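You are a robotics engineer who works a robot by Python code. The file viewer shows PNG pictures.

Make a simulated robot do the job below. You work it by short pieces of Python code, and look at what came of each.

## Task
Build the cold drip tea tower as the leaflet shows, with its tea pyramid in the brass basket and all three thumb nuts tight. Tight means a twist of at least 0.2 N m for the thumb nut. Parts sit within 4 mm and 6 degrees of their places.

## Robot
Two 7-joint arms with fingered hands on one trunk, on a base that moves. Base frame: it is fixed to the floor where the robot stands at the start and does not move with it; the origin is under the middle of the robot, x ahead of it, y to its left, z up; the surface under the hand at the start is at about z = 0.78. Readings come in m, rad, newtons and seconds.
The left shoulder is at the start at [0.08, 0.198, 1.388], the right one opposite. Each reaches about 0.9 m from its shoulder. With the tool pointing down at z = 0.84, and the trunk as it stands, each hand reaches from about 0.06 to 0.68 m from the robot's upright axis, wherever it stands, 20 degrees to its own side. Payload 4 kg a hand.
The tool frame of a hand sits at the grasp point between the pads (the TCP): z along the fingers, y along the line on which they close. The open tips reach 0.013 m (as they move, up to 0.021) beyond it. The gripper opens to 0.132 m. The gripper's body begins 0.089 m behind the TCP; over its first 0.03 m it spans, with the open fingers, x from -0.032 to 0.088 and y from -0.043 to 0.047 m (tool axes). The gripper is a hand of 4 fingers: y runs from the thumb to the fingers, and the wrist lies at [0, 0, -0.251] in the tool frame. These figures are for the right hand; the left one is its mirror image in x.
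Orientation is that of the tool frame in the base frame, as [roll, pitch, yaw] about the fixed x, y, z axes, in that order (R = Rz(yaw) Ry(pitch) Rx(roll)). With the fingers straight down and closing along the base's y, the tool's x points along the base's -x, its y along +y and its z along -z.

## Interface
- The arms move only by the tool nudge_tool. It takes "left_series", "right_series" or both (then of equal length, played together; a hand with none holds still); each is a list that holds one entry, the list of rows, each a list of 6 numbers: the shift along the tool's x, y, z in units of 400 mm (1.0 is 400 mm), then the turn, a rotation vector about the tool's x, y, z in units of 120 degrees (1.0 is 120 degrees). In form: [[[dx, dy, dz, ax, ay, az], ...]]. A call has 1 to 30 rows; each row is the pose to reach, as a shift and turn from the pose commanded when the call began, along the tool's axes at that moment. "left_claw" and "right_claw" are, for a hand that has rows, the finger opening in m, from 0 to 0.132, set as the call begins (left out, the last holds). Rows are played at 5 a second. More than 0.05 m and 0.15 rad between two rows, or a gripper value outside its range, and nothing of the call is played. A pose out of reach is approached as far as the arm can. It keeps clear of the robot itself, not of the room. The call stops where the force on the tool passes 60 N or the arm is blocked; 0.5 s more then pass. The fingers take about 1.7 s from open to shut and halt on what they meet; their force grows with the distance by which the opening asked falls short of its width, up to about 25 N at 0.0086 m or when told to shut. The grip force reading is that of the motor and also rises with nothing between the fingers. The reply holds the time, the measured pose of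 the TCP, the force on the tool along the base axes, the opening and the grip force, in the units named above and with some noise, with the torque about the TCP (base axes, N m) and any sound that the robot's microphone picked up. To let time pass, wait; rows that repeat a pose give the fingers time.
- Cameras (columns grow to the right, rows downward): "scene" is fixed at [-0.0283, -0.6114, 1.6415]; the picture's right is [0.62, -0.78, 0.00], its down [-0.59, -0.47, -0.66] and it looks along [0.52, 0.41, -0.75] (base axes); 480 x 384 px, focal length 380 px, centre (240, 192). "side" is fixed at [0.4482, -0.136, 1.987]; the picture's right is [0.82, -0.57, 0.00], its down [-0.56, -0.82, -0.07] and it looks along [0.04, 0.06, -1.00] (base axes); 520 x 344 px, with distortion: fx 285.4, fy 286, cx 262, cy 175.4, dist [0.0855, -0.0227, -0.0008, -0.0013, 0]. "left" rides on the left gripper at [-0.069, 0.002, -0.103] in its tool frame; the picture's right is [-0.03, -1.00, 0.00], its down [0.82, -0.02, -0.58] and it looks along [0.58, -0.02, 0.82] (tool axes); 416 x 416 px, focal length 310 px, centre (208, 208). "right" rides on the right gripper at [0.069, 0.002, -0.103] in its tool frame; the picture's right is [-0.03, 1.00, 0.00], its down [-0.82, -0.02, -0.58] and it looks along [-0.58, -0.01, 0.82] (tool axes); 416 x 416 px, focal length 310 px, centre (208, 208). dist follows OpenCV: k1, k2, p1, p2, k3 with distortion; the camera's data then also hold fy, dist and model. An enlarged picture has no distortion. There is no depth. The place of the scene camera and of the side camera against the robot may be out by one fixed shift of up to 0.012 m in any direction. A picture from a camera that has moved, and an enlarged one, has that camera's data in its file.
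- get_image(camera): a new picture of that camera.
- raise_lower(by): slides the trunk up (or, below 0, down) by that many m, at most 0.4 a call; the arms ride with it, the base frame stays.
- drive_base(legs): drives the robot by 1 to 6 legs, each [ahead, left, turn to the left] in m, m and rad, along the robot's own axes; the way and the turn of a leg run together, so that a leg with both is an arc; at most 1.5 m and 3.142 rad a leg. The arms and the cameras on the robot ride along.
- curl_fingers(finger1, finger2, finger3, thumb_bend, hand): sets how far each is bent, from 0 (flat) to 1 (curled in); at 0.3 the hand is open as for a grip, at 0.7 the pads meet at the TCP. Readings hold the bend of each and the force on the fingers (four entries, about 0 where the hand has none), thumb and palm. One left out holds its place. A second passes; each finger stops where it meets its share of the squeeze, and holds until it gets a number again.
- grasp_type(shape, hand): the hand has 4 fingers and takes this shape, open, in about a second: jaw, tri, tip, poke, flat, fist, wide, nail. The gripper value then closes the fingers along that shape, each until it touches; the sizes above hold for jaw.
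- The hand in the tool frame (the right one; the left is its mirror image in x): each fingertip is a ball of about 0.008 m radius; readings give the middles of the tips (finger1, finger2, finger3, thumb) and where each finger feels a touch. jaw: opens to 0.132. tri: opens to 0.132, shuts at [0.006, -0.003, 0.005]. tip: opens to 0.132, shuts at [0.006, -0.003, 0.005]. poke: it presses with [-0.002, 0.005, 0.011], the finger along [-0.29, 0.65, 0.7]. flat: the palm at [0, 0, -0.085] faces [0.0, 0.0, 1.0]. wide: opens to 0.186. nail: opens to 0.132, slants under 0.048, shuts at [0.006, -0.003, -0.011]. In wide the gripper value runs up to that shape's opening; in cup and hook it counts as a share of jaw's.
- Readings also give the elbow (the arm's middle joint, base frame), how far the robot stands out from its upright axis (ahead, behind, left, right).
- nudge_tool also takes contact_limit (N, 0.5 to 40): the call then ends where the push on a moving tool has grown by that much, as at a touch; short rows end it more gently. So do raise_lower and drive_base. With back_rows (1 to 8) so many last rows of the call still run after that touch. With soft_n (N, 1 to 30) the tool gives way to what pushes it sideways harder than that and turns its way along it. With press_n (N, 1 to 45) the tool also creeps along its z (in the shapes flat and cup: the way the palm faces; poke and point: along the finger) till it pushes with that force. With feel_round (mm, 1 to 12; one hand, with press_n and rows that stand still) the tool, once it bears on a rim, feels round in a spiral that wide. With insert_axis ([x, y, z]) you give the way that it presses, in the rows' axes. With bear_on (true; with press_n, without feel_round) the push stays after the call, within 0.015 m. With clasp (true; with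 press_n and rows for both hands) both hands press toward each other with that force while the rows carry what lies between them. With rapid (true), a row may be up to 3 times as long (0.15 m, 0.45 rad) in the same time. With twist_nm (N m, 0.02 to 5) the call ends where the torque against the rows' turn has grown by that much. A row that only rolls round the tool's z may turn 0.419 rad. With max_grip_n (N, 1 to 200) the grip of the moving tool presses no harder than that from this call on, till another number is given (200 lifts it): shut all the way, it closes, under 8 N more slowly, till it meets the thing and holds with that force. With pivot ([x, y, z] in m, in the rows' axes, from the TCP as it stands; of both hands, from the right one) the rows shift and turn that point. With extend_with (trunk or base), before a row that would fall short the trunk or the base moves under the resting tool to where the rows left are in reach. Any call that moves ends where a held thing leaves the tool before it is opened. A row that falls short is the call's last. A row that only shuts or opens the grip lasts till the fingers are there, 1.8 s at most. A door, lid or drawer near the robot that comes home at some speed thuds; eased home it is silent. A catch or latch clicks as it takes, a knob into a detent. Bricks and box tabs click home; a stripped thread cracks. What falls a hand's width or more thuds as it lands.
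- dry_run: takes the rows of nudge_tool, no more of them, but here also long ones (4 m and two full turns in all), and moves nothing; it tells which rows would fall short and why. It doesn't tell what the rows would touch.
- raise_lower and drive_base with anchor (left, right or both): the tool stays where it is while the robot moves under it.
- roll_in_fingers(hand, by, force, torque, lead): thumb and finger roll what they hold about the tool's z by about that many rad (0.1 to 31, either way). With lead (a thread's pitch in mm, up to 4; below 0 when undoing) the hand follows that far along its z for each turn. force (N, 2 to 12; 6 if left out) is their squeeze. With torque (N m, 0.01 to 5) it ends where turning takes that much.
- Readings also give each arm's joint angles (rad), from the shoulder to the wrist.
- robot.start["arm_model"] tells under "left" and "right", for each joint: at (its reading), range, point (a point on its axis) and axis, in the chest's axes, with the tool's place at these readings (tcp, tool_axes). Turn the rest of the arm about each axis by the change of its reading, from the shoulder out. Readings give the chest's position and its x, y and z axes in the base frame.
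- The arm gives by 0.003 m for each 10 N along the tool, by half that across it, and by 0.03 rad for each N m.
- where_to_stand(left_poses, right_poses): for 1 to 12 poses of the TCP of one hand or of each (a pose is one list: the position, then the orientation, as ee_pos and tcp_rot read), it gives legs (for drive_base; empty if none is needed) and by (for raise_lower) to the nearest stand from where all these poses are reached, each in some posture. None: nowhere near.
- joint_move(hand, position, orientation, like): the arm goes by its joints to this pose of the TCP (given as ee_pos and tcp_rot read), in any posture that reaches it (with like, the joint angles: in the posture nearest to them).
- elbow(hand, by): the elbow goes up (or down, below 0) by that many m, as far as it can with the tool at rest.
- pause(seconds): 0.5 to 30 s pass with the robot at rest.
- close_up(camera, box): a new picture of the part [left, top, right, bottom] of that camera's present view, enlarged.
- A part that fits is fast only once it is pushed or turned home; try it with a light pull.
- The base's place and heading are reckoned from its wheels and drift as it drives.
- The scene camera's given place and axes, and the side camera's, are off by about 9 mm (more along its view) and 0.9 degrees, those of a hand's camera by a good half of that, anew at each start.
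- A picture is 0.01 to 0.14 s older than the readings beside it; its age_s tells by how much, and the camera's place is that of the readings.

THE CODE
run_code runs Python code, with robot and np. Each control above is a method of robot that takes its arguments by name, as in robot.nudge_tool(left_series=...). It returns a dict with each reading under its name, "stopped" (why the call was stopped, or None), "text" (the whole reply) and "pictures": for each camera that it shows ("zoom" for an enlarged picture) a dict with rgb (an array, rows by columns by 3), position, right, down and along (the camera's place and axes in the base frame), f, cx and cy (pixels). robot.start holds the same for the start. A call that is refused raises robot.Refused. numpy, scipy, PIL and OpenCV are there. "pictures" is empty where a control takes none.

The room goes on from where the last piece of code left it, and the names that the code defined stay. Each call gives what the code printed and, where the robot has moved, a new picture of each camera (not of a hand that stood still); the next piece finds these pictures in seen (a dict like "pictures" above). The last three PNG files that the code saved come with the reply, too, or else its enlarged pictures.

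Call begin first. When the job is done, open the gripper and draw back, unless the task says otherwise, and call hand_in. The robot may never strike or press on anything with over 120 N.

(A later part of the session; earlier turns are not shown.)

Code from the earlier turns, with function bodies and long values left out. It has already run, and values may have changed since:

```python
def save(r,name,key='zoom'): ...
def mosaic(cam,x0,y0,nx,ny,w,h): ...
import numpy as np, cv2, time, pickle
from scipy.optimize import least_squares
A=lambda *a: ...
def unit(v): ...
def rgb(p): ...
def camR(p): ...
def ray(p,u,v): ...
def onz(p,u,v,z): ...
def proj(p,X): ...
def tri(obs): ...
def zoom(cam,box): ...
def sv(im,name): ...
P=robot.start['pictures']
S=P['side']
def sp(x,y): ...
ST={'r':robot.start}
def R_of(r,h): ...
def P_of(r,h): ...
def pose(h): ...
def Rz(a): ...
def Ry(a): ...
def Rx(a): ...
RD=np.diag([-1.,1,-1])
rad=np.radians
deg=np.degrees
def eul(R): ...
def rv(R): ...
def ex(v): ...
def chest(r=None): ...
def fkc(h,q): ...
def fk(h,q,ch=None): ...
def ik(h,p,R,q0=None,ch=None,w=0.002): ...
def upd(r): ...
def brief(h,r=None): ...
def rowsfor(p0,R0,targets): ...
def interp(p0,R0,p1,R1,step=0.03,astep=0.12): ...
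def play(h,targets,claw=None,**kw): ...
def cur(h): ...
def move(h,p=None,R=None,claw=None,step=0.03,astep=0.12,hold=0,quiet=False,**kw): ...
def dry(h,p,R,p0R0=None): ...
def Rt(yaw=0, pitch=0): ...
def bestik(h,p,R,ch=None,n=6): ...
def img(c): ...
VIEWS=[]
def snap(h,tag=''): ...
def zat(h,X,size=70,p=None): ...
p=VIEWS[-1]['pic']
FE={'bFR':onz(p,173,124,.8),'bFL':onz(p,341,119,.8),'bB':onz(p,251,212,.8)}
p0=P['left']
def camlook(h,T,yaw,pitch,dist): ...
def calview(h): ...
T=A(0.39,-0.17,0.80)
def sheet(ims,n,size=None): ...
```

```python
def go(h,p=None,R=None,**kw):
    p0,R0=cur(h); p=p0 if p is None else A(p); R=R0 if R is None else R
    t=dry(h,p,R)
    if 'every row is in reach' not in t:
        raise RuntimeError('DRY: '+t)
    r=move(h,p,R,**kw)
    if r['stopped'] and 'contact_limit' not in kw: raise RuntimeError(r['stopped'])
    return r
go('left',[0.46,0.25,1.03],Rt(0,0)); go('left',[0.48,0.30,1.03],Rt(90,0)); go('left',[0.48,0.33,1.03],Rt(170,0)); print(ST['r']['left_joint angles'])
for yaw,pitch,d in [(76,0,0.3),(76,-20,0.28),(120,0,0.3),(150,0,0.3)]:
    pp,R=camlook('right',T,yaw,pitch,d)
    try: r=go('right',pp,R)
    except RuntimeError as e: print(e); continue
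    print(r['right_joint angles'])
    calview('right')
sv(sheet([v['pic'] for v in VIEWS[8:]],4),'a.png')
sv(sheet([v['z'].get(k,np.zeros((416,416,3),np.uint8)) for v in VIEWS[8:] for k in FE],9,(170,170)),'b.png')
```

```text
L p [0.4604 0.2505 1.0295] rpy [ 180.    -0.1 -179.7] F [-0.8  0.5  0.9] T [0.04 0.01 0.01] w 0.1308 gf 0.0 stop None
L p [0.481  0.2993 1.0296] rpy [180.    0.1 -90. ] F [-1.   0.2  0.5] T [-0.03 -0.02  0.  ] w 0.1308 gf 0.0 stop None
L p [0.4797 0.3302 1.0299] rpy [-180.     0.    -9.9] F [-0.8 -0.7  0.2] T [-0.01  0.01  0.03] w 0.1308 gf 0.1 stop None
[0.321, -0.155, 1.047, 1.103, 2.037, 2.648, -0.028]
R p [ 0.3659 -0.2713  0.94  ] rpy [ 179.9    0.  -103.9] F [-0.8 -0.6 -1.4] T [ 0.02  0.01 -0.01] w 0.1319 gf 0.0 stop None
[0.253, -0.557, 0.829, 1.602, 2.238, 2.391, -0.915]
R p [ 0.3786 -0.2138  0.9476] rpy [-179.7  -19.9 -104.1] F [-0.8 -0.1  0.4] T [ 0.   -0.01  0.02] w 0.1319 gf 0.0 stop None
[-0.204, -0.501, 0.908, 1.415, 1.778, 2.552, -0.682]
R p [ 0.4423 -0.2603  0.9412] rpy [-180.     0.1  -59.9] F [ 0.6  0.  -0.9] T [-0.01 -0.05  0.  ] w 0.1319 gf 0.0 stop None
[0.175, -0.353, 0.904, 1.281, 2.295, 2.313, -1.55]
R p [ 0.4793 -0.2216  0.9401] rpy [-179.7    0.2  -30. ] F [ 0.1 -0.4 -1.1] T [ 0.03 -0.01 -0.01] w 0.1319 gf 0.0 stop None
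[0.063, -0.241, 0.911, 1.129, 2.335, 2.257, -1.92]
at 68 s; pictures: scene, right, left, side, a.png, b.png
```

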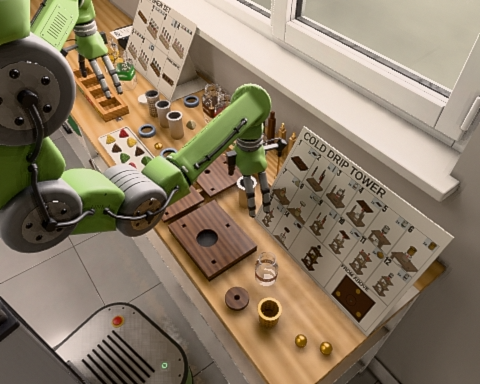

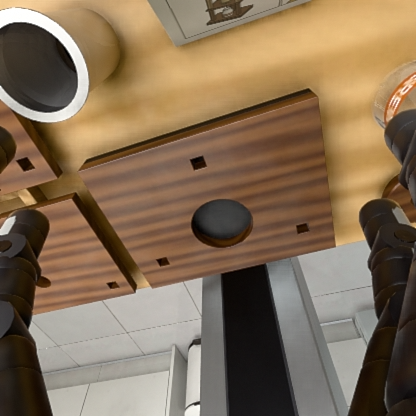

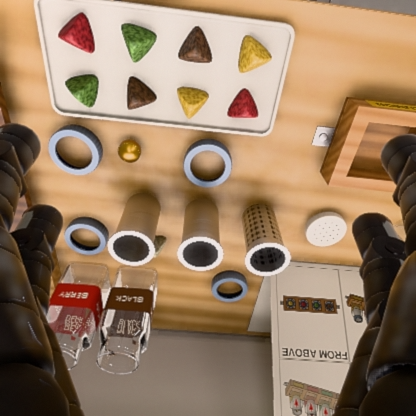

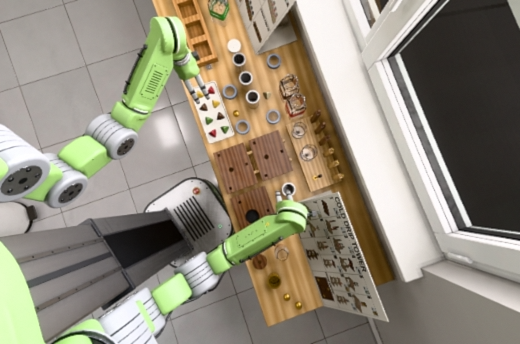

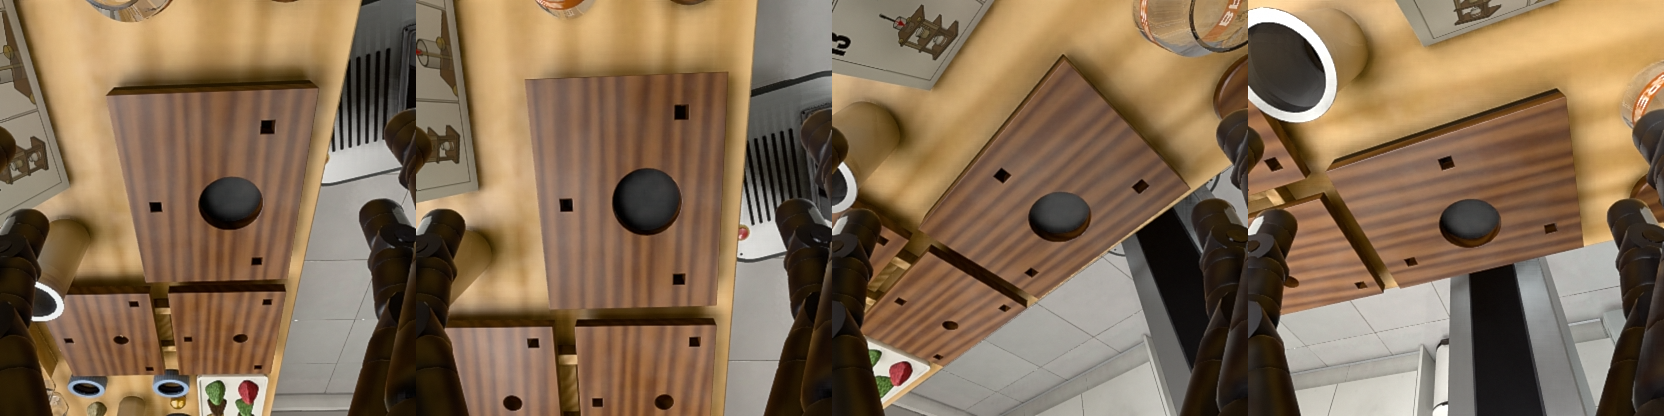

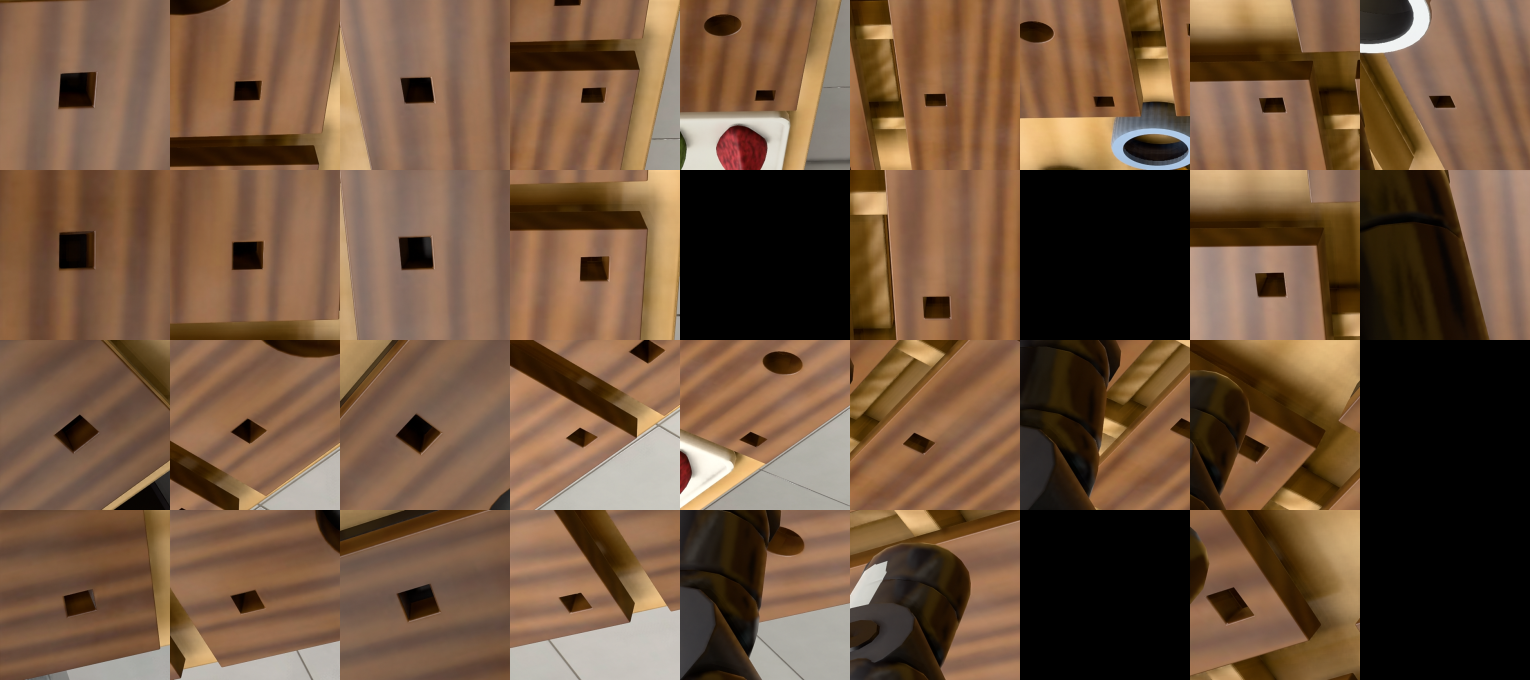

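```python
lib=r'''
def quad(z,seed=None,thr=0.55,dbg=None,maxd=130):
    im=rgb(z).astype(np.float32); g=cv2.GaussianBlur(im[...,2]*0.6+im[...,1]*0.4,(0,0),1.0)
    bg=cv2.morphologyEx(cv2.GaussianBlur(g,(0,0),3),cv2.MORPH_CLOSE,np.ones((151,151),np.uint8))
    m=(g<thr*bg).astype(np.uint8); m=cv2.morphologyEx(m,cv2.MORPH_OPEN,np.ones((3,3),np.uint8))
    cs,_=cv2.findContours(m,cv2.RETR_EXTERNAL,cv2.CHAIN_APPROX_NONE)
    seed=A(seed if seed is not None else (208,208)); best=None
    for c in cs:
        a=cv2.contourArea(c)
        if a<500 or a>30000: continue
        x,y,w,h=cv2.boundingRect(c)
        if x<2 or y<2 or x+w>im.shape[1]-2 or y+h>im.shape[0]-2: continue
        hull=cv2.convexHull(c)
        if a<0.9*cv2.contourArea(hull): continue
        d=np.linalg.norm(c[:,0].mean(0)-seed)
        if d<maxd and (best is None or d<best[0]): best=(d,c,hull)
    if best is None: return None
    _,c,hull=best; q=None
    for e in np.linspace(0.02,0.08,7):
        ap=cv2.approxPolyDP(hull,e*cv2.arcLength(hull,True),True)
        if len(ap)==4: q=ap[:,0].astype(float); break
    if q is None: return None
    pts=c[:,0].astype(float); L=[]; cen=q.mean(0)
    for i in range(4):
        a,b=q[i],q[(i+1)%4]; d=unit(b-a); n=A(-d[1],d[0]); n=n*np.sign(n@(a-cen)); t=(pts-a)@d/np.linalg.norm(b-a); s=(pts-a)@n
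        k=(t>.15)&(t<.85)&(abs(s)<5)
        if k.sum()<8: return None
        pp=pts[k]+0.5*n; mu=pp.mean(0); dd=np.linalg.svd(pp-mu)[2][0]; nn=A(-dd[1],dd[0])
        if np.std((pp-mu)@nn)>1.0: return None
        L.append(np.r_[nn,-nn@mu])
    Q=np.array([np.cross(L[i-1],L[i]) for i in range(4)]); Q=Q[:,:2]/Q[:,2:]
    hq=np.c_[Q,np.ones(4)]; cc=np.cross(np.cross(hq[0],hq[2]),np.cross(hq[1],hq[3]))
    return cc[:2]/cc[2]+0.5,Q+0.5
CAL={'right':np.zeros(6),'left':np.zeros(6),'scene':np.zeros(6),'side':np.zeros(6)}
def corr(p,c):
    c=CAL[c] if isinstance(c,str) else c
    U,_,Vt=np.linalg.svd(camR(p)); R=U@Vt; n=dict(p); n['position']=A(p['position'])+R@c[:3]; R=R@ex(c[3:6]); n['right'],n['down'],n['along']=R.T; return n
'''
open('lib3.py','w').write(lib); exec(lib)
OBS=[]; dbg=[]
for i,v in enumerate(VIEWS):
    for k,z in v.get('z',{}).items():
        o=quad(z,proj(z,FE[k]))
        if o is not None:
            OBS.append((v['h'],i,k,z,o[0],o[1])); im=rgb(z).copy(); cv2.polylines(im,[np.round(o[1]-.5).astype(np.int32)],True,(0,255,0),1); x,y=np.clip(o[0].astype(int)-80,0,256); dbg.append(im[y:y+160,x:x+160])
sv(sheet(dbg,10),'a.png')
def BA(obs,cams=('right',)):
    ks=sorted({o[2] for o in obs if sum(oo[2]==o[2] for oo in obs)>=2}); obs=[o for o in obs if o[2] in ks]
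    def f(x):
        cs={c:x[6*i:6*i+6] for i,c in enumerate(cams)}; X=x[6*len(cams):].reshape(-1,3); res=[]
        for h,i,k,z,c,Q in obs:
            zz=corr(z,cs.get(h,CAL[h])); Xk=X[ks.index(k)]
            res.append((proj(zz,Xk)-c)/z['f']*np.linalg.norm(Xk-zz['position'])*1000)
        return np.r_[np.concatenate(res),x[:6*len(cams)]*5]
    s=least_squares(f,np.r_[np.concatenate([CAL[c] for c in cams]),np.concatenate([FE[k] for k in ks])],loss='soft_l1',f_scale=0.3,x_scale=0.001)
    res=f(s.x)[:-6*len(cams)].reshape(-1,2)
    return s,ks,obs,res
s,ks,ob,res=BA(OBS)
print(s.x[:6]); print(dict(zip(ks,s.x[6:].reshape(-1,3))))
for o,e in zip(ob,res): print(o[1],o[2],e.round(2),end=' | ')
```

```text
[ 0.0038  0.0031  0.0108  0.0007 -0.0041  0.0092]
{'bB': array([ 0.4347, -0.1863,  0.8099]), 'bFL': array([ 0.3598, -0.0941,  0.8097]), 'bFR': array([ 0.3252, -0.2324,  0.8096]), 's1B': array([0.4707, 0.0174, 0.8105]), 's1FL': array([0.3977, 0.1097, 0.8112]), 's1FR': array([ 0.3607, -0.0267,  0.81  ]), 's2B': array([ 0.6213, -0.0203,  0.809 ]), 's2FL': array([0.5468, 0.0727, 0.8096]), 's2FR': array([ 0.5089, -0.0662,  0.8103])}
2 bFR [-0.02  0.22] | 2 bFL [-0.27  0.28] | 2 bB [-0.2  -0.01] | 3 bFR [-0.24 -0.51] | 3 bB [-0.38 -0.39] | 3 s1FR [ 0.12 -0.36] | 3 s2FR [-0.32 -0.09] | 4 bFR [-0.19 -1.2 ] | 4 bFL [-0.22 -0.88] | 4 bB [-0.33 -0.71] | 4 s1FR [ 0.07 -0.57] | 4 s2FR [-0.   -0.13] | 5 bFR [1.51 0.03] | 5 bFL [1.24 0.47] | 5 bB [1.5  0.63] | 5 s1FR [1.32 0.42] | 6 bFR [0.42 0.3 ] | 6 bFL [0.19 0.19] | 6 bB [0.25 0.  ] | 6 s1FR [-0.15  0.81] | 6 s2FR [-0.1   0.07] | 7 bFR [-0.35 -0.64] | 7 bFL [ 0.12 -0.55] | 7 bB [-0.17 -0.53] | 7 s1FR [ 0.18 -0.38] | 7 s1B [-0.11 -0.32] | 7 s2FL [-0.05 -0.65] | 7 s2FR [-0.08 -0.77] | 7 s2B [-0.06 -1.29] | 8 bFR [-0.22  0.87] | 8 bFL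 [0.16 0.88] | 8 bB [-0.14  1.16] | 8 s1FR [0.08 0.92] | 8 s1FL [0.06 1.29] | 8 s1B [0.21 1.  ] | 8 s2FL [-0.06  0.63] | 8 s2FR [0.5  0.97] | 8 s2B [-0.06  0.68] | 9 bFR [0.46 0.3 ] | 9 bFL [0.24 0.77] | 9 bB [-0.07  0.49] | 9 s1FR [-0.03  0.89] | 9 s1B [-0.4   0.58] | 9 s2FR [-0.24  0.38] | 10 bFR [ 0.44 -0.14] | 10 bFL [ 0.24 -0.34] | 10 bB [ 0.01 -0.1 ] | 10 s1FR [ 0.21 -0.58] | 10 s1FL [ 0.06 -0.93] | 10 s1B [ 0.3  -0.61] | 10 s2FR [-0.63 -1.41] | 11 bFR [-0.11 -0.09] | 11 bFL [-0.26 -0.44] | 11 bB [-0.5   0.06] | 11 s1FR [ 0.03 -0.64] | 11 s2FR [0.03 0.3 ] |
at 68 s; pictures: a.png
```

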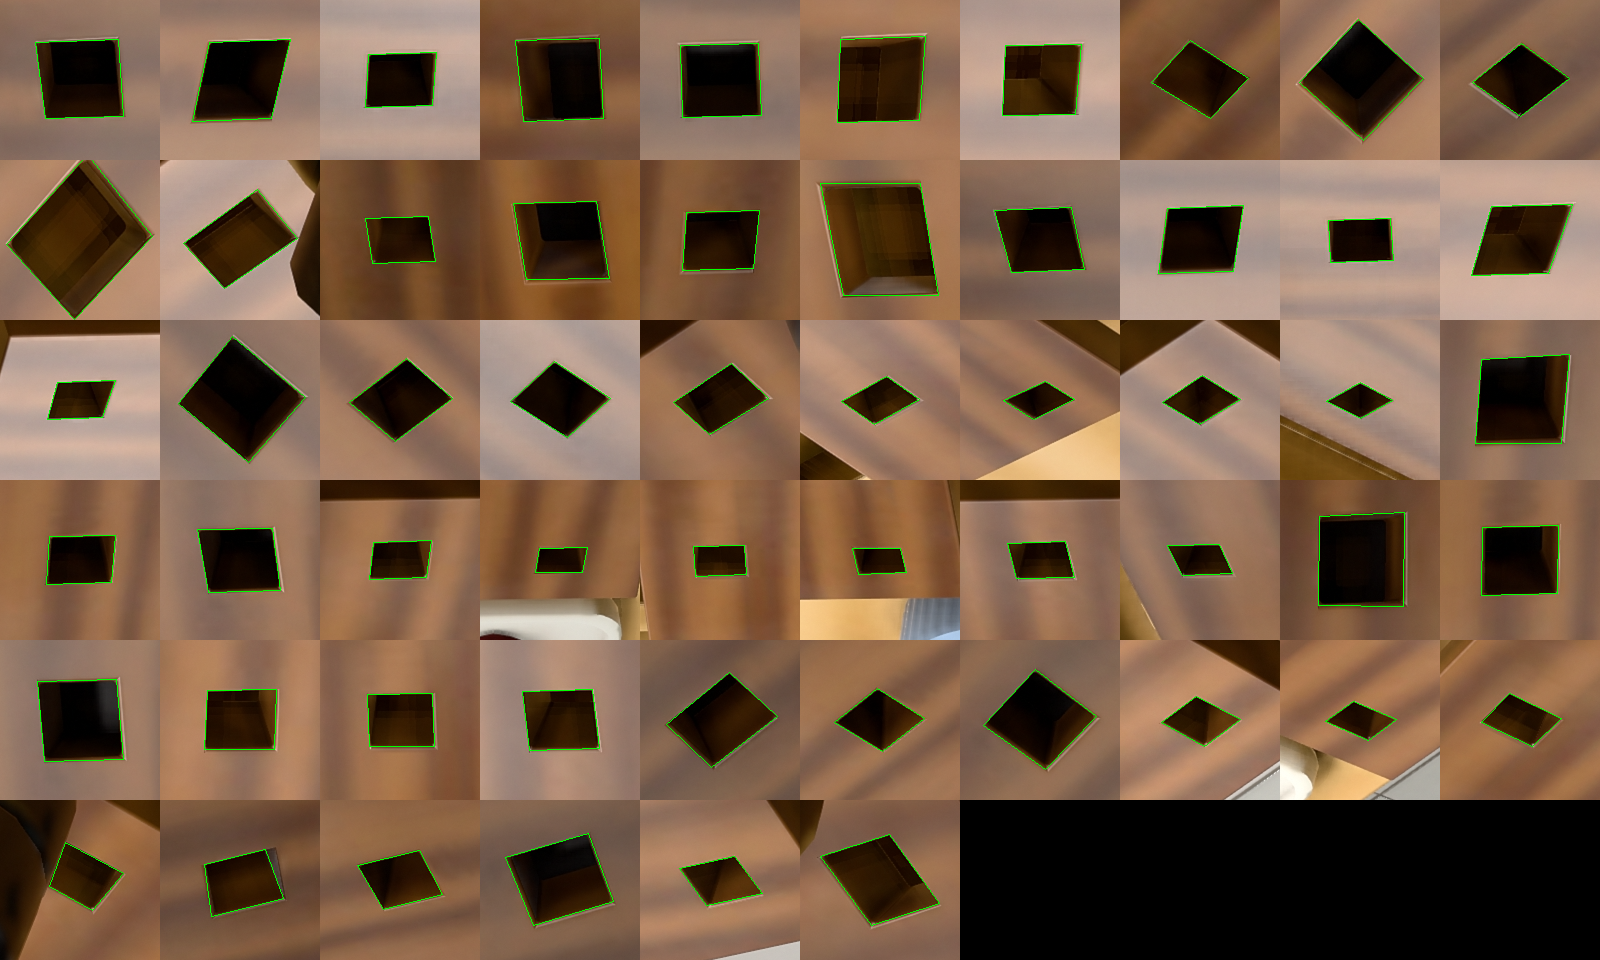

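```python
CAL['right']=s.x[:6].copy()
for k,X in zip(ks,s.x[6:].reshape(-1,3)): FE[k]=X.copy()
for k in ks:
    sz=[]
    for h,i,kk,z,c,Q in OBS:
        if kk==k:
            W=np.array([onz(corr(z,h),*q,FE[k][2]) for q in Q]); d=np.roll(W,1,0)-W
            sz.append([np.linalg.norm(d,axis=1).mean(), np.mean([(deg(np.arctan2(a[1],a[0]))+45)%90-45 for a in d])])
    print(k,np.median(sz,0))
go('right',[0.42,-0.30,0.98],Rt(60,0)); go('right',[0.38,-0.42,0.98],Rt(0,0),claw=0.04)
def circ3(X,r,n=(0,0,1),N=60):
    n=unit(n); a=unit(np.cross(n,[0.3,0.9,0.1])); b=np.cross(n,a); t=np.linspace(0,2*np.pi,N); return A(X)+r*(np.outer(np.cos(t),a)+np.outer(np.sin(t),b))
def draw(im,p,pts,col=(0,255,0),closed=False):
    cv2.polylines(im,[np.round((proj(p,pts)-.5)*16).astype(np.int32)],closed,col,1,cv2.LINE_AA,4); return im
def tips(h,r=None):
    r=r or ST['r']; return P_of(r,h)+A(r[h+'_fingertips'])@R_of(r,h).T
v=snap('right'); ims=[]
for X in tips('right'):
    z=zat('right',X,90); im=rgb(z).copy()
    draw(im,z,circ3(X,0.008,X-z['position']),(255,0,0)); zc=corr(z,'right'); draw(im,zc,circ3(X,0.008,X-zc['position'])); ims.append(im)
sv(sheet(ims,4),'a.png')
```

```text
bB [  0.0114 -14.0194]
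bFL [  0.0114 -14.1265]
bFR [  0.0113 -14.072 ]
s1B [  0.0111 -14.7571]
s1FL [  0.0114 -15.4252]
s1FR [  0.0111 -14.3193]
s2B [  0.0114 -14.6652]
s2FL [  0.0117 -15.262 ]
s2FR [  0.0112 -14.2138]
R p [ 0.419  -0.3013  0.979 ] rpy [-179.6    0.3 -120.1] F [ 0.5  0.2 -1.2] T [ 0.03 -0.03 -0.01] w 0.1319 gf 0.1 stop None
R p [ 0.3817 -0.4214  0.9775] rpy [-179.9    0.1 -179.9] F [-0.4 -0.2 -0.2] T [-0.02  0.01  0.  ] w 0.0391 gf 0.1 stop None
at 73 s; pictures: scene, right, side, a.png
```

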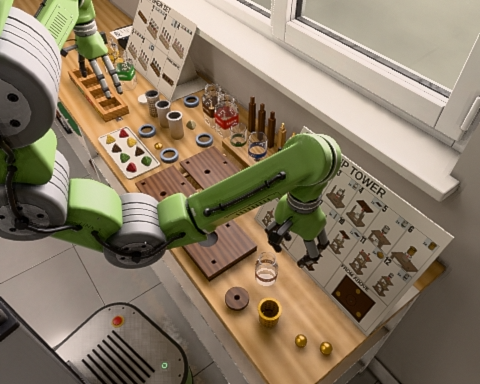

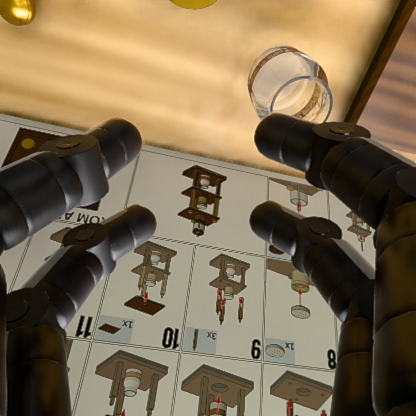

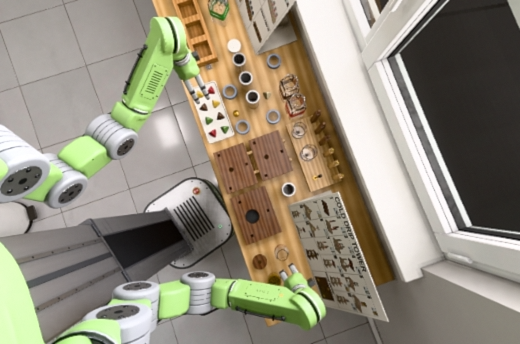

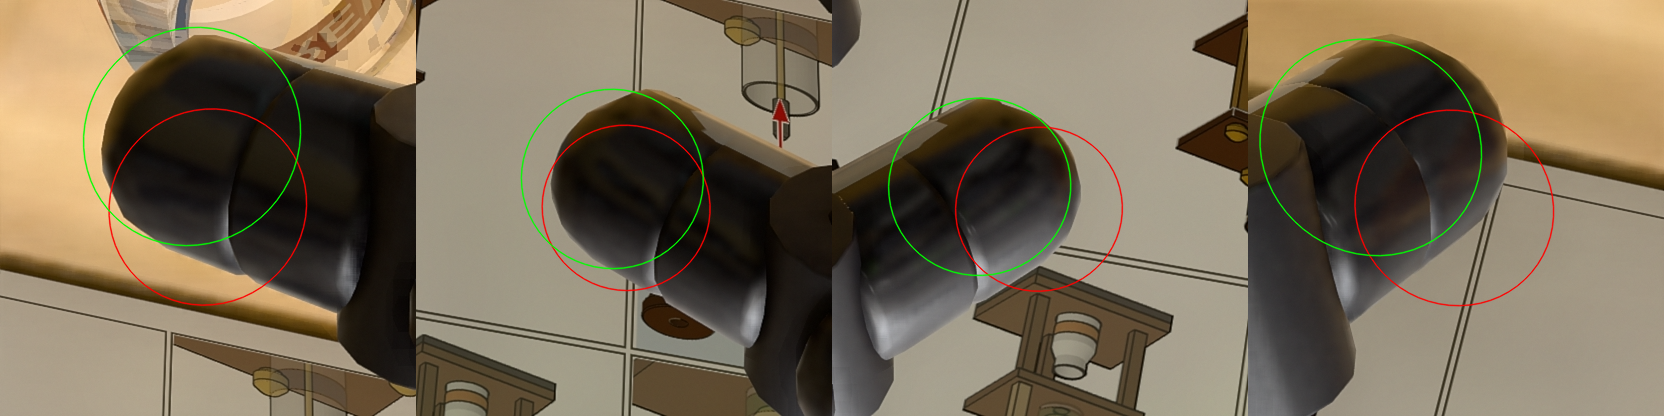

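```python
n0=len(VIEWS)
T2=A(0.48,0.01,0.81)
for yaw,pitch,d in [(120,0,0.3),(166,0,0.3),(166,-25,0.28),(166,15,0.33),(210,0,0.3),(256,0,0.3),(256,20,0.28),(210,0,0.36),(120,0,0.33),(76,0,0.3),(76,20,0.28),(30,0,0.3),(-14,0,0.3)]:
    if yaw==166 and pitch!=0: pitch=-pitch
    pp,R=camlook('left',T2,yaw,pitch,d)
    if yaw==166:
        R=Rz(rad(yaw))@Ry(-rad(pitch))@RD
    print(yaw,pitch,pp,ik('left',pp,R)[1].__round__(4), R[:,2])
```

```text
120 0 [0.4298 0.1009 0.9521] 0.0 [ 0.  0. -1.]
166 0 [0.3798 0.0371 0.9521] 0.0 [ 0.  0. -1.]
166 25 [0.4509 0.0193 0.963 ] 0.0 [-0.4101  0.1022 -0.9063]
166 -15 [0.3252 0.0507 0.9396] 0.0001 [ 0.2511 -0.0626 -0.9659]
210 0 [ 0.3891 -0.0402  0.9521] 0.0001 [ 0.  0. -1.]
256 0 [ 0.4529 -0.0902  0.9521] 0.0001 [ 0.  0. -1.]
256 20 [ 0.4675 -0.0319  0.9597] 0.0001 [-0.0827 -0.3319 -0.9397]
210 0 [ 0.3592 -0.0574  1.0011] 0.0001 [ 0.  0. -1.]
120 0 [0.4212 0.1159 0.9766] 0.0 [ 0.  0. -1.]
76 0 [0.5071 0.1102 0.9521] 0.0 [ 0.  0. -1.]
76 20 [0.4925 0.0519 0.9597] 0.0 [ 0.0827  0.3319 -0.9397]
30 0 [0.5709 0.0602 0.9521] 0.0 [ 0.  0. -1.]
-14 0 [ 0.5802 -0.0171  0.9521] 0.178 [ 0.  0. -1.]
at 73 s; pictures: none, as the robot has not moved
```

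```python
go('left',[0.45,0.15,0.99],Rt(166,0))
for yaw,pitch,d in [(166,0,0.3),(166,25,0.28),(166,-15,0.35),(210,0,0.3),(256,0,0.3),(256,20,0.28),(200,0,0.36),(120,0,0.3),(76,0,0.3),(76,20,0.28),(40,0,0.32)]:
    pp,R=camlook('left',T2,yaw,pitch,d)
    try: r=go('left',pp,R,quiet=True)
    except RuntimeError as e: print(yaw,pitch,e); continue
    calview('left')
for i,v in enumerate(VIEWS):
    if i<n0: continue
    for k,z in v.get('z',{}).items():
        o=quad(z,proj(z,FE[k]))
        if o is not None: OBS.append((v['h'],i,k,z,o[0],o[1]))
sv(sheet([v['pic'] for v in VIEWS[n0:]],4),'a.png')
sL,ksL,ob,res=BA([o for o in OBS if o[0]=='left'],('left',))
print(sL.x[:6]); print({k:(X-FE[k]) for k,X in zip(ksL,sL.x[6:].reshape(-1,3))})
for o,e in zip(ob,res): print(o[1],o[2],e.round(2),end=' | ')
```

```text
L p [0.4499 0.1526 0.9879] rpy [180.   -0.1 -13.9] F [ 0.2 -0.5  1. ] T [-0.06  0.01 -0.04] w 0.1308 gf 0.1 stop None
[ 0.0024  0.0025  0.0024  0.0059 -0.0103  0.0218]
{'bB': array([-0.0037,  0.0021, -0.0023]), 'bFL': array([-0.0011,  0.0039, -0.0015]), 'bFR': array([-0.003 ,  0.007 , -0.0005]), 's1B': array([ 0.0011,  0.0013, -0.0026]), 's1FL': array([ 0.003 ,  0.0032, -0.0027]), 's1FR': array([ 0.0002,  0.0034, -0.0015]), 's2B': array([-0.0023, -0.0037, -0.0008]), 's2FL': array([ 0.0006, -0.0024, -0.0007]), 's2FR': array([-0.0012,  0.0005, -0.0015])}
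13 bFL [0.6  0.02] | 13 s1FR [ 0.24 -0.05] | 13 s1FL [-0.13  0.09] | 13 s2FL [-0.04 -0.11] | 13 s2FR [0.25 0.11] | 13 s2B [ 0.33 -0.2 ] | 14 bFL [0.8  0.18] | 14 s1FL [ 0.12 -0.15] | 14 s1B [0.07 0.11] | 14 s2FL [0.16 0.33] | 14 s2FR [ 0.04 -0.32] | 15 bFL [-0.13  0.81] | 15 s1FR [0.04 0.53] | 15 s1FL [0.04 0.04] | 15 s1B [ 0.08 -0.02] | 15 s2FL [-0.59 -0.13] | 15 s2FR [-0.39  0.93] | 16 bFL [ 0.15 -0.63] | 16 s1FR [ 0.08 -0.97] | 16 s2FR [-0.19  0.02] | 16 s2B [-0.28  0.45] | 17 bFL [ 0.97 -0.94] | 17 s1FR [ 1.03 -0.94] | 17 s1FL [ 0.58 -0.41] | 17 s1B [ 0.25 -0.29] | 17 s2FL [-0.18  0.35] | 17 s2FR [ 0.2  -0.36] | 18 s1FR [-0.29  0.09] | 18 s1B [-0.35  0.48] | 18 s2FR [-0.2  0.4] | 19 bFL [-0.43  0.99] | 19 bB [-0.6   0.23] | 19 s1FR [-1.24  0.54] | 19 s2FR [-0.85  0.19] | 19 s2B [-1.17 -0.12] | 20 bB [ 0.34 -0.13] | 20 s1FR [0.27 0.1 ] | 20 s1FL [0.52 0.09] | 20 s2FL [-0.   -0.59] | 20 s2FR [ 0.37 -0.31] | 20 s2B [ 0.44 -1.29] | 21 bFR [ 0.07 -0.76] | 21 bFL [-0.06 -0.45] | 21 bB [-0.27 -1.25] | 21 s1FR [-0.24 -0.21] | 21 s1FL [0.36 0.03] | 21 s1B [ 0.1  -0.49] | 21 s2FL [-0.15 -0.11] | 21 s2FR [-0.3  -0.67] | 22 bFL [-0.41 -0.37] | 22 bB [-0.39 -0.07] | 22 s1FR [-0.65 -0.02] | 22 s1FL [-0.35 -0.14] | 22 s1B [-0.27  0.15] | 22 s2FL [ 0.08 -0.08] | 22 s2FR [-0.34  0.24] | 23 bFR [0.03 1.32] | 23 bFL [0.4  2.08] | 23 bB [0.21 0.96] | 23 s1B [0.2  1.74] | 23 s2FL [0.18 2.36] | 23 s2B [-0.05  1.25] |
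at 100 s; pictures: scene, left, side, a.png
```

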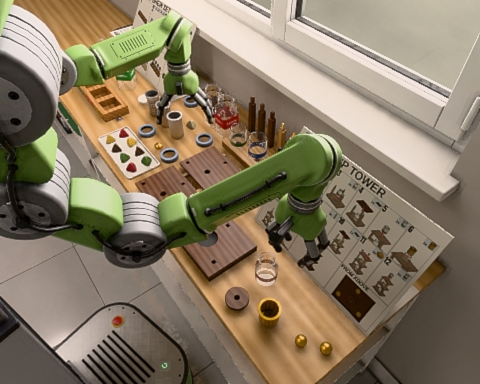

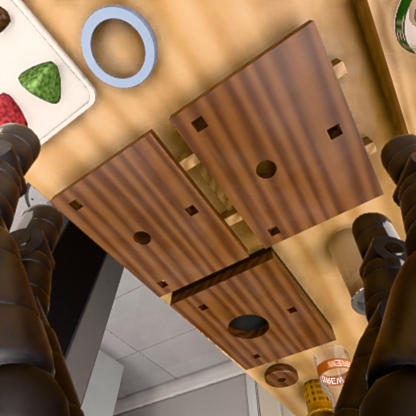

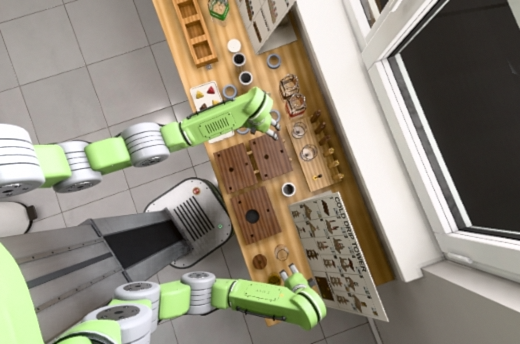

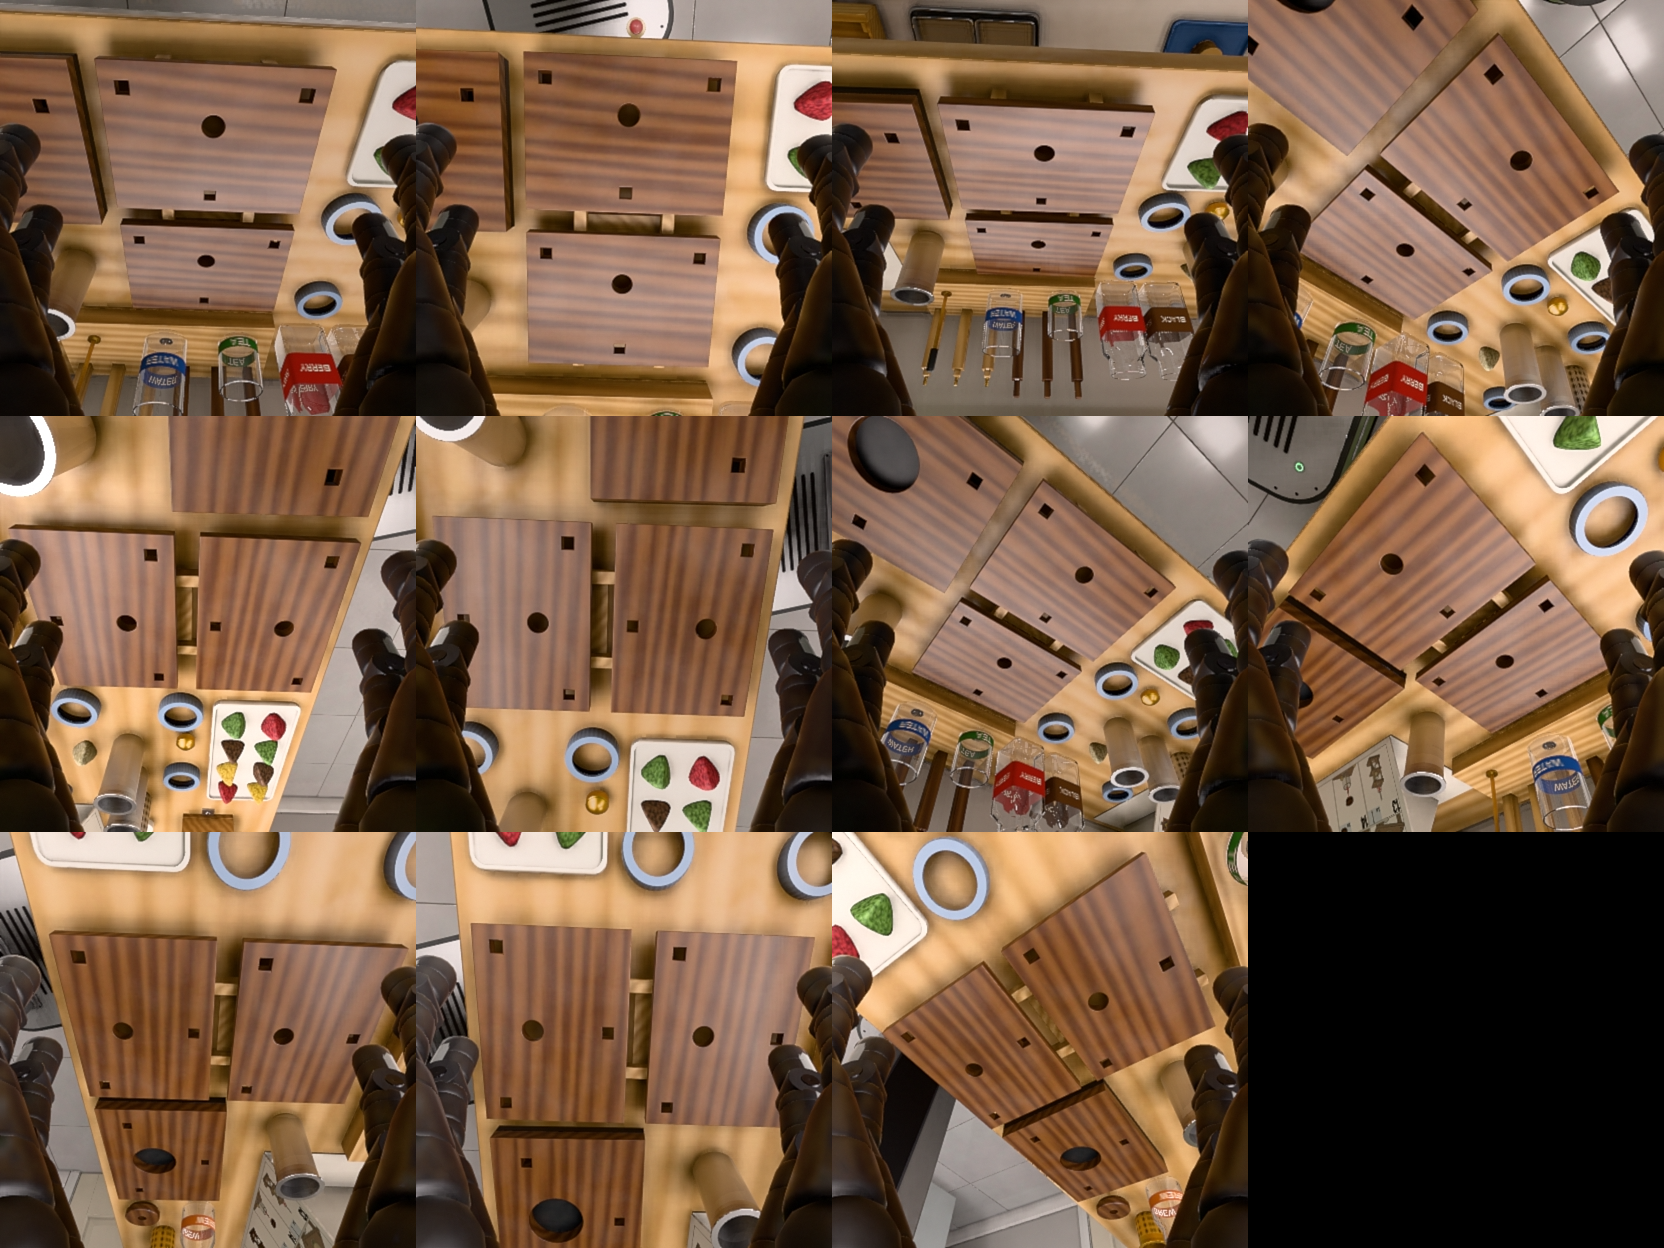

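```python
n0=len(VIEWS)
go('left',[0.5,0.08,0.99],Rt(120,0),quiet=True)
for pp in [(0.46,0.12,0.97),(0.40,0.10,1.02),(0.36,-0.02,0.96),(0.37,-0.10,1.0),(0.46,-0.08,0.97),(0.47,0.02,0.93)]:
    try: r=go('left',pp,Rt(166,0),quiet=True)
    except RuntimeError as e: print(pp,e); continue
    calview('left')
go('left',[0.48,0.33,1.03],Rt(170,0))
go('right',[0.38,-0.3,0.98],Rt(-14,0),claw=0.132)
for pp,pt in [((0.35,-0.24,0.95),0),((0.36,-0.12,1.02),0),((0.36,-0.02,0.96),0),((0.40,0.05,0.99),0),((0.48,0.03,0.96),0),((0.46,-0.08,0.96),0),((0.44,-0.08,0.98),-30),((0.42,-0.05,0.95),22)]:
    try: r=go('right',pp,Rt(-14,pt),quiet=True)
    except RuntimeError as e: print(pp,e); continue
    calview('right')
for i,v in enumerate(VIEWS):
    if i<n0: continue
    for k,z in v.get('z',{}).items():
        o=quad(z,proj(z,FE[k]))
        if o is not None: OBS.append((v['h'],i,k,z,o[0],o[1]))
for h in ['right','left']:
    s,ks,ob,res=BA([o for o in OBS if o[0]==h],(h,))
    print(h,s.x[:6],np.sqrt((res**2).mean())); print({k:X for k,X in zip(ks,s.x[6:].reshape(-1,3))})
s,ks,ob,res=BA(OBS,('right','left'))
print(s.x[:12],np.sqrt((res**2).mean())); print({k:X for k,X in zip(ks,s.x[12:].reshape(-1,3))})
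for i in sorted({o[1] for o in ob}): 
    e=np.array([e for o,e in zip(ob,res) if o[1]==i]); print(i,VIEWS[i]['h'][0],len(e),e.mean(0).round(2),e.std(0).round(2),VIEWS[i]['odo'])
```

```text
L p [0.4812 0.3326 1.0297] rpy [-179.9    0.1   -9.8] F [-0.2  0.7  0.2] T [ 0.05  0.01 -0.01] w 0.1308 gf 0.0 stop None
R p [ 0.3805 -0.3016  0.9778] rpy [-179.7    0.1  165.8] F [ 0.   0.3 -0.8] T [ 0.02 -0.04 -0.03] w 0.1272 gf 0.0 stop None
right [ 0.0028  0.0036  0.0087  0.0029 -0.0001  0.0071] 0.9116196992363648
{'bB': array([ 0.4349, -0.1863,  0.8096]), 'bFL': array([ 0.3591, -0.0935,  0.8093]), 'bFR': array([ 0.3247, -0.2332,  0.8094]), 's1B': array([0.4708, 0.02  , 0.8088]), 's1FL': array([0.3965, 0.1134, 0.8087]), 's1FR': array([ 0.3597, -0.0255,  0.8094]), 's2B': array([ 0.6211, -0.0197,  0.8086]), 's2FL': array([0.5464, 0.0746, 0.8087]), 's2FR': array([ 0.5095, -0.0648,  0.8098])}
left [-0.0005  0.0021 -0.0007  0.005  -0.0003 -0.003 ] 0.6587891826487153
{'bB': array([ 0.4355, -0.1871,  0.8084]), 'bFL': array([ 0.3601, -0.0946,  0.8085]), 'bFR': array([ 0.3255, -0.2341,  0.8076]), 's1B': array([0.4715, 0.0187, 0.8079]), 's1FL': array([0.397 , 0.1119, 0.8084]), 's1FR': array([ 0.3606, -0.0267,  0.8086]), 's2B': array([ 0.6215, -0.0206,  0.8078]), 's2FL': array([0.5465, 0.0729, 0.8081]), 's2FR': array([ 0.51  , -0.0657,  0.8086])}
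[ 0.0029  0.0039  0.01    0.0039 -0.0015  0.0086  0.0004  0.0022 -0.001   0.0047 -0.0029 -0.0011] 0.8375430406512524
{'bB': array([ 0.435 , -0.1865,  0.8094]), 'bFL': array([ 0.3597, -0.0941,  0.8089]), 'bFR': array([ 0.325 , -0.2329,  0.8095]), 's1B': array([0.4713, 0.019 , 0.8083]), 's1FL': array([0.3973, 0.1122, 0.8084]), 's1FR': array([ 0.3604, -0.0262,  0.8091]), 's2B': array([ 0.6212, -0.0207,  0.8083]), 's2FL': array([0.5467, 0.073 , 0.8084]), 's2FR': array([ 0.5096, -0.0655,  0.8093])}
2 r 3 [-0.45  0.34] [0.28 0.13] [-0.0003, 0.003, 0.004]
3 r 4 [-0.28 -0.35] [0.07 0.08] [-0.0003, 0.003, 0.004]
4 r 5 [-0.05 -0.83] [0.11 0.13] [-0.0003, 0.003, 0.004]
5 r 4 [1.77 0.31] [0.07 0.15] [-0.0003, 0.003, 0.004]
6 r 5 [0.02 0.07] [0.25 0.18] [-0.0003, 0.003, 0.004]
7 r 8 [-0.29 -1.11] [0.28 0.33] [-0.0003, 0.003, 0.004]
8 r 9 [0.04 0.4 ] [0.16 0.29] [-0.0003, 0.003, 0.004]
9 r 6 [0.11 0.22] [0.32 0.15] [-0.0003, 0.003, 0.004]
10 r 7 [ 0.17 -1.16] [0.44 0.63] [-0.0003, 0.003, 0.004]
11 r 5 [ 0.11 -0.57] [0.18 0.28] [-0.0003, 0.003, 0.004]
13 l 6 [ 0.51 -0.2 ] [0.28 0.17] [-0.0003, 0.003, 0.004]
14 l 5 [ 0.47 -0.25] [0.17 0.15] [-0.0003, 0.003, 0.004]
15 l 6 [-0.35  0.11] [0.2  0.19] [-0.0003, 0.003, 0.004]
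16 l 4 [ 0.25 -0.37] [0.07 0.27] [-0.0003, 0.003, 0.004]
17 l 6 [ 0.84 -0.12] [0.53 0.19] [-0.0003, 0.003, 0.004]
18 l 3 [0.1  0.68] [0.09 0.17] [-0.0003, 0.003, 0.004]
19 l 5 [-1.08  0.15] [0.28 0.46] [-0.0003, 0.003, 0.004]
20 l 6 [ 0.48 -0.57] [0.16 0.39] [-0.0003, 0.003, 0.004]
21 l 8 [-0.21 -0.6 ] [0.3  0.15] [-0.0003, 0.003, 0.004]
22 l 7 [-0.49 -0.21] [0.27 0.2 ] [-0.0003, 0.003, 0.004]
23 l 6 [-0.25  2.02] [0.21 0.55] [-0.0003, 0.003, 0.004]
24 l 3 [-0.16  1.39] [0.12 0.19] [-0.0003, 0.003, 0.004]
25 l 5 [-0.63  1.28] [0.4  0.35] [-0.0003, 0.003, 0.004]
26 l 5 [0.45 0.16] [0.16 0.31] [-0.0003, 0.003, 0.004]
27 l 6 [ 0.38 -0.07] [0.24 0.25] [-0.0003, 0.003, 0.004]
28 l 2 [-0.19  0.68] [0.25 0.24] [-0.0003, 0.003, 0.004]
29 l 4 [-0.61  0.29] [0.1  0.14] [-0.0003, 0.003, 0.004]
30 r 2 [ 0.69 -0.4 ] [0.03 0.03] [-0.0003, 0.003, 0.004]
31 r 6 [0.48 1.11] [0.09 0.26] [-0.0003, 0.003, 0.004]
32 r 6 [0.07 0.54] [0.25 0.12] [-0.0003, 0.003, 0.004]
33 r 7 [-0.97  0.76] [0.13 0.19] [-0.0003, 0.003, 0.004]
34 r 4 [-0.98 -0.25] [0.11 0.38] [-0.0003, 0.003, 0.004]
35 r 2 [-0.85 -0.68] [0.36 0.12] [-0.0003, 0.003, 0.004]
36 r 6 [ 1.83 -0.51] [2.52 1.83] [-0.0003, 0.003, 0.004]
37 r 3 [-0.14 -1.35] [0.03 0.1 ] [-0.0003, 0.003, 0.004]
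at 134 s; pictures: scene, right, left, side, 503_zoom.png, 504_zoom.png, 505_zoom.png
```

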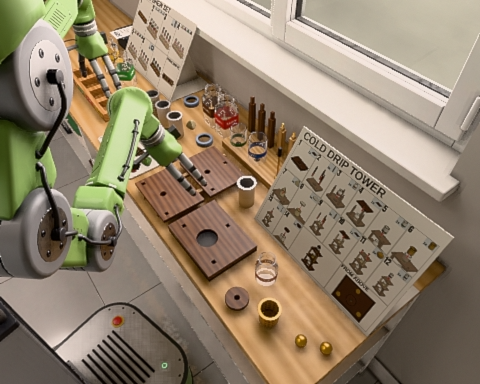

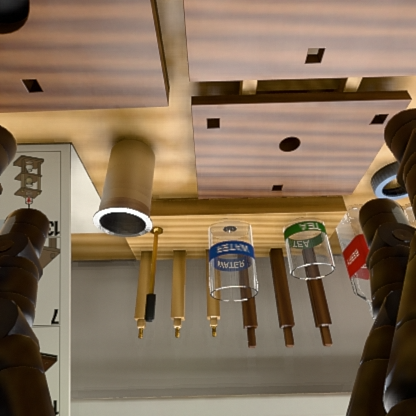

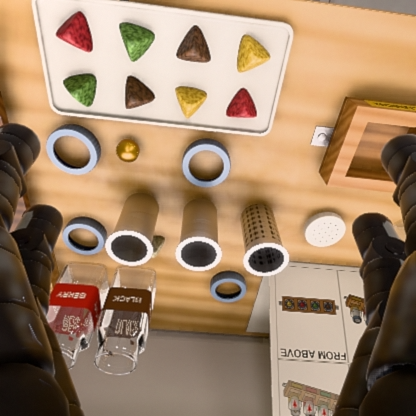

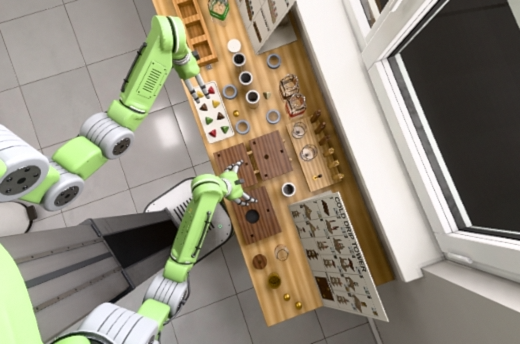

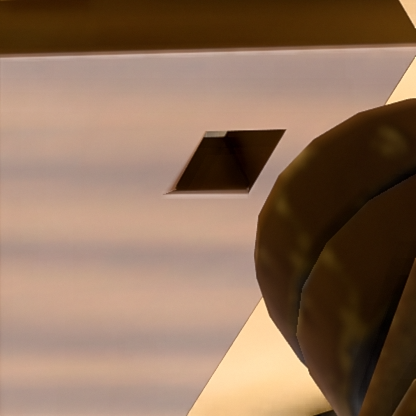

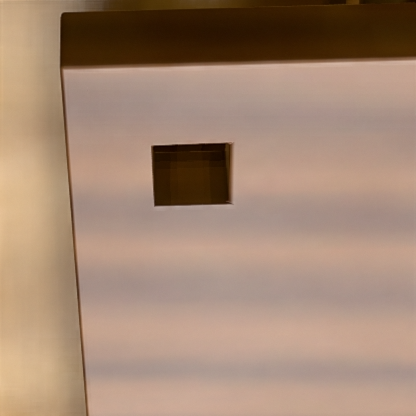

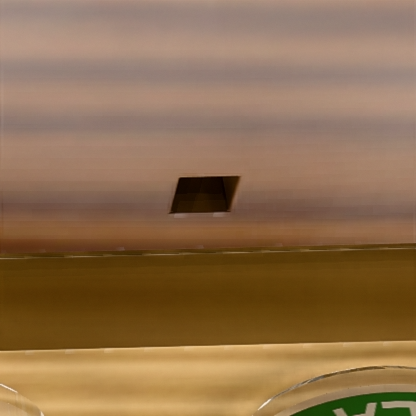

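```python
sR,ksR,_,_=BA([o for o in OBS if o[0]=='right' and not(o[1]==36)],('right',)); CAL['right']=sR.x[:6].copy()
sL,ksL,_,_=BA([o for o in OBS if o[0]=='left'],('left',)); CAL['left']=sL.x[:6].copy()
for k,X in zip(ks,s.x[12:].reshape(-1,3)): FE[k]=X.copy()
print(CAL)
lib=r'''
def cimg(h): return corr(img(h),h)
def cz(h,X,size=70):
    p=cimg(h); z=zat(h,X,size,p); return None if z is None else corr(z,h)
def big(h,box,scale=4):
    # stitched enlargement on one pinhole model; box in px of the plain picture
    p=img(h); Hh,Ww=p['rgb'].shape[:2]; l,t,r_,b=box
    out=dict(p); out.pop('dist',None); out.pop('fy',None); out['f']=p['f']*scale; out['cx']=(p['cx']-l)*scale; out['cy']=(p['cy']-t)*scale
    W,H=int((r_-l)*scale),int((b-t)*scale); acc=np.zeros((H,W,3),np.float32); wt=np.zeros((H,W),np.float32)
    tw,th=min(Ww,Ww/scale),min(Hh,Hh/scale)
    nx=max(1,int(np.ceil((r_-l-tw)/(tw*0.88)))+1); ny=max(1,int(np.ceil((b-t-th)/(th*0.88)))+1)
    for y in np.linspace(t,b-th,ny):
        for x in np.linspace(l,r_-tw,nx):
            x=np.clip(x,0,Ww-tw); y=np.clip(y,0,Hh-th)
            z=zoom(h,[x,y,x+tw,y+th]); s=out['f']/z['f']
            M=np.float32([[s,0,out['cx']-.5-s*(z['cx']-.5)],[0,s,out['cy']-.5-s*(z['cy']-.5)]])
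            hh,ww=z['rgb'].shape[:2]; w=np.outer(np.minimum(np.arange(hh),np.arange(hh)[::-1]),np.minimum(np.arange(ww),np.arange(ww)[::-1])).astype(np.float32)**2
            w=cv2.warpAffine(w,M,(W,H)); acc+=cv2.warpAffine(rgb(z).astype(np.float32),M,(W,H),borderMode=cv2.BORDER_REPLICATE)*w[...,None]; wt+=w
    out['rgb']=np.clip(acc/np.maximum(wt,1e-6)[...,None],0,255).astype(np.uint8)
    return corr(out,h)
def bigat(h,X,w,hh=None,scale=4):
    hh=hh or w; u,v=proj(cimg(h),X); return big(h,[u-w/2,v-hh/2,u+w/2,v+hh/2],scale)
def gam(p,g=0.7): return (255*(rgb(p)/255.)**g).astype(np.uint8) if isinstance(p,dict) else (255*(p/255.)**g).astype(np.uint8)
def ticks(im,step=100):
    im=im.copy()
    for x in range(0,im.shape[1],step):
        cv2.line(im,(x,0),(x,8),(0,255,255),1); cv2.putText(im,str(x),(x+2,20),0,0.4,(0,255,255),1)
    for y in range(step,im.shape[0],step):
        cv2.line(im,(0,y),(8,y),(0,255,255),1); cv2.putText(im,str(y),(10,y+4),0,0.4,(0,255,255),1)
    return im
'''
open('lib4.py','w').write(lib); exec(lib)
go('right',[0.60,-0.02,0.98],Rt(-14,20)); snap('right')
K1=big('right',[40,60,400,300],4); sv(ticks(gam(K1)),'a.png')
go('right',[0.57,-0.15,0.99],Rt(-14,20)); snap('right')
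K2=big('right',[40,60,400,300],4); sv(ticks(gam(K2)),'b.png')
```

```text
{'right': array([ 0.0028,  0.0033,  0.0079, -0.0001,  0.    ,  0.007 ]), 'left': array([-0.0005,  0.0021, -0.0007,  0.005 , -0.0003, -0.003 ]), 'scene': array([0., 0., 0., 0., 0., 0.]), 'side': array([0., 0., 0., 0., 0., 0.])}
R p [ 0.5998 -0.0204  0.9792] rpy [-180.    19.9  166.2] F [0.  0.6 0.9] T [-0.01 -0.02  0.  ] w 0.132 gf 0.0 stop None
R p [ 0.568  -0.151   0.9881] rpy [179.9  20.1 166.2] F [-0.1  0.  -0.3] T [ 0.    0.01 -0.03] w 0.132 gf 0.1 stop None
at 138 s; pictures: scene, right, side, a.png, b.png
```

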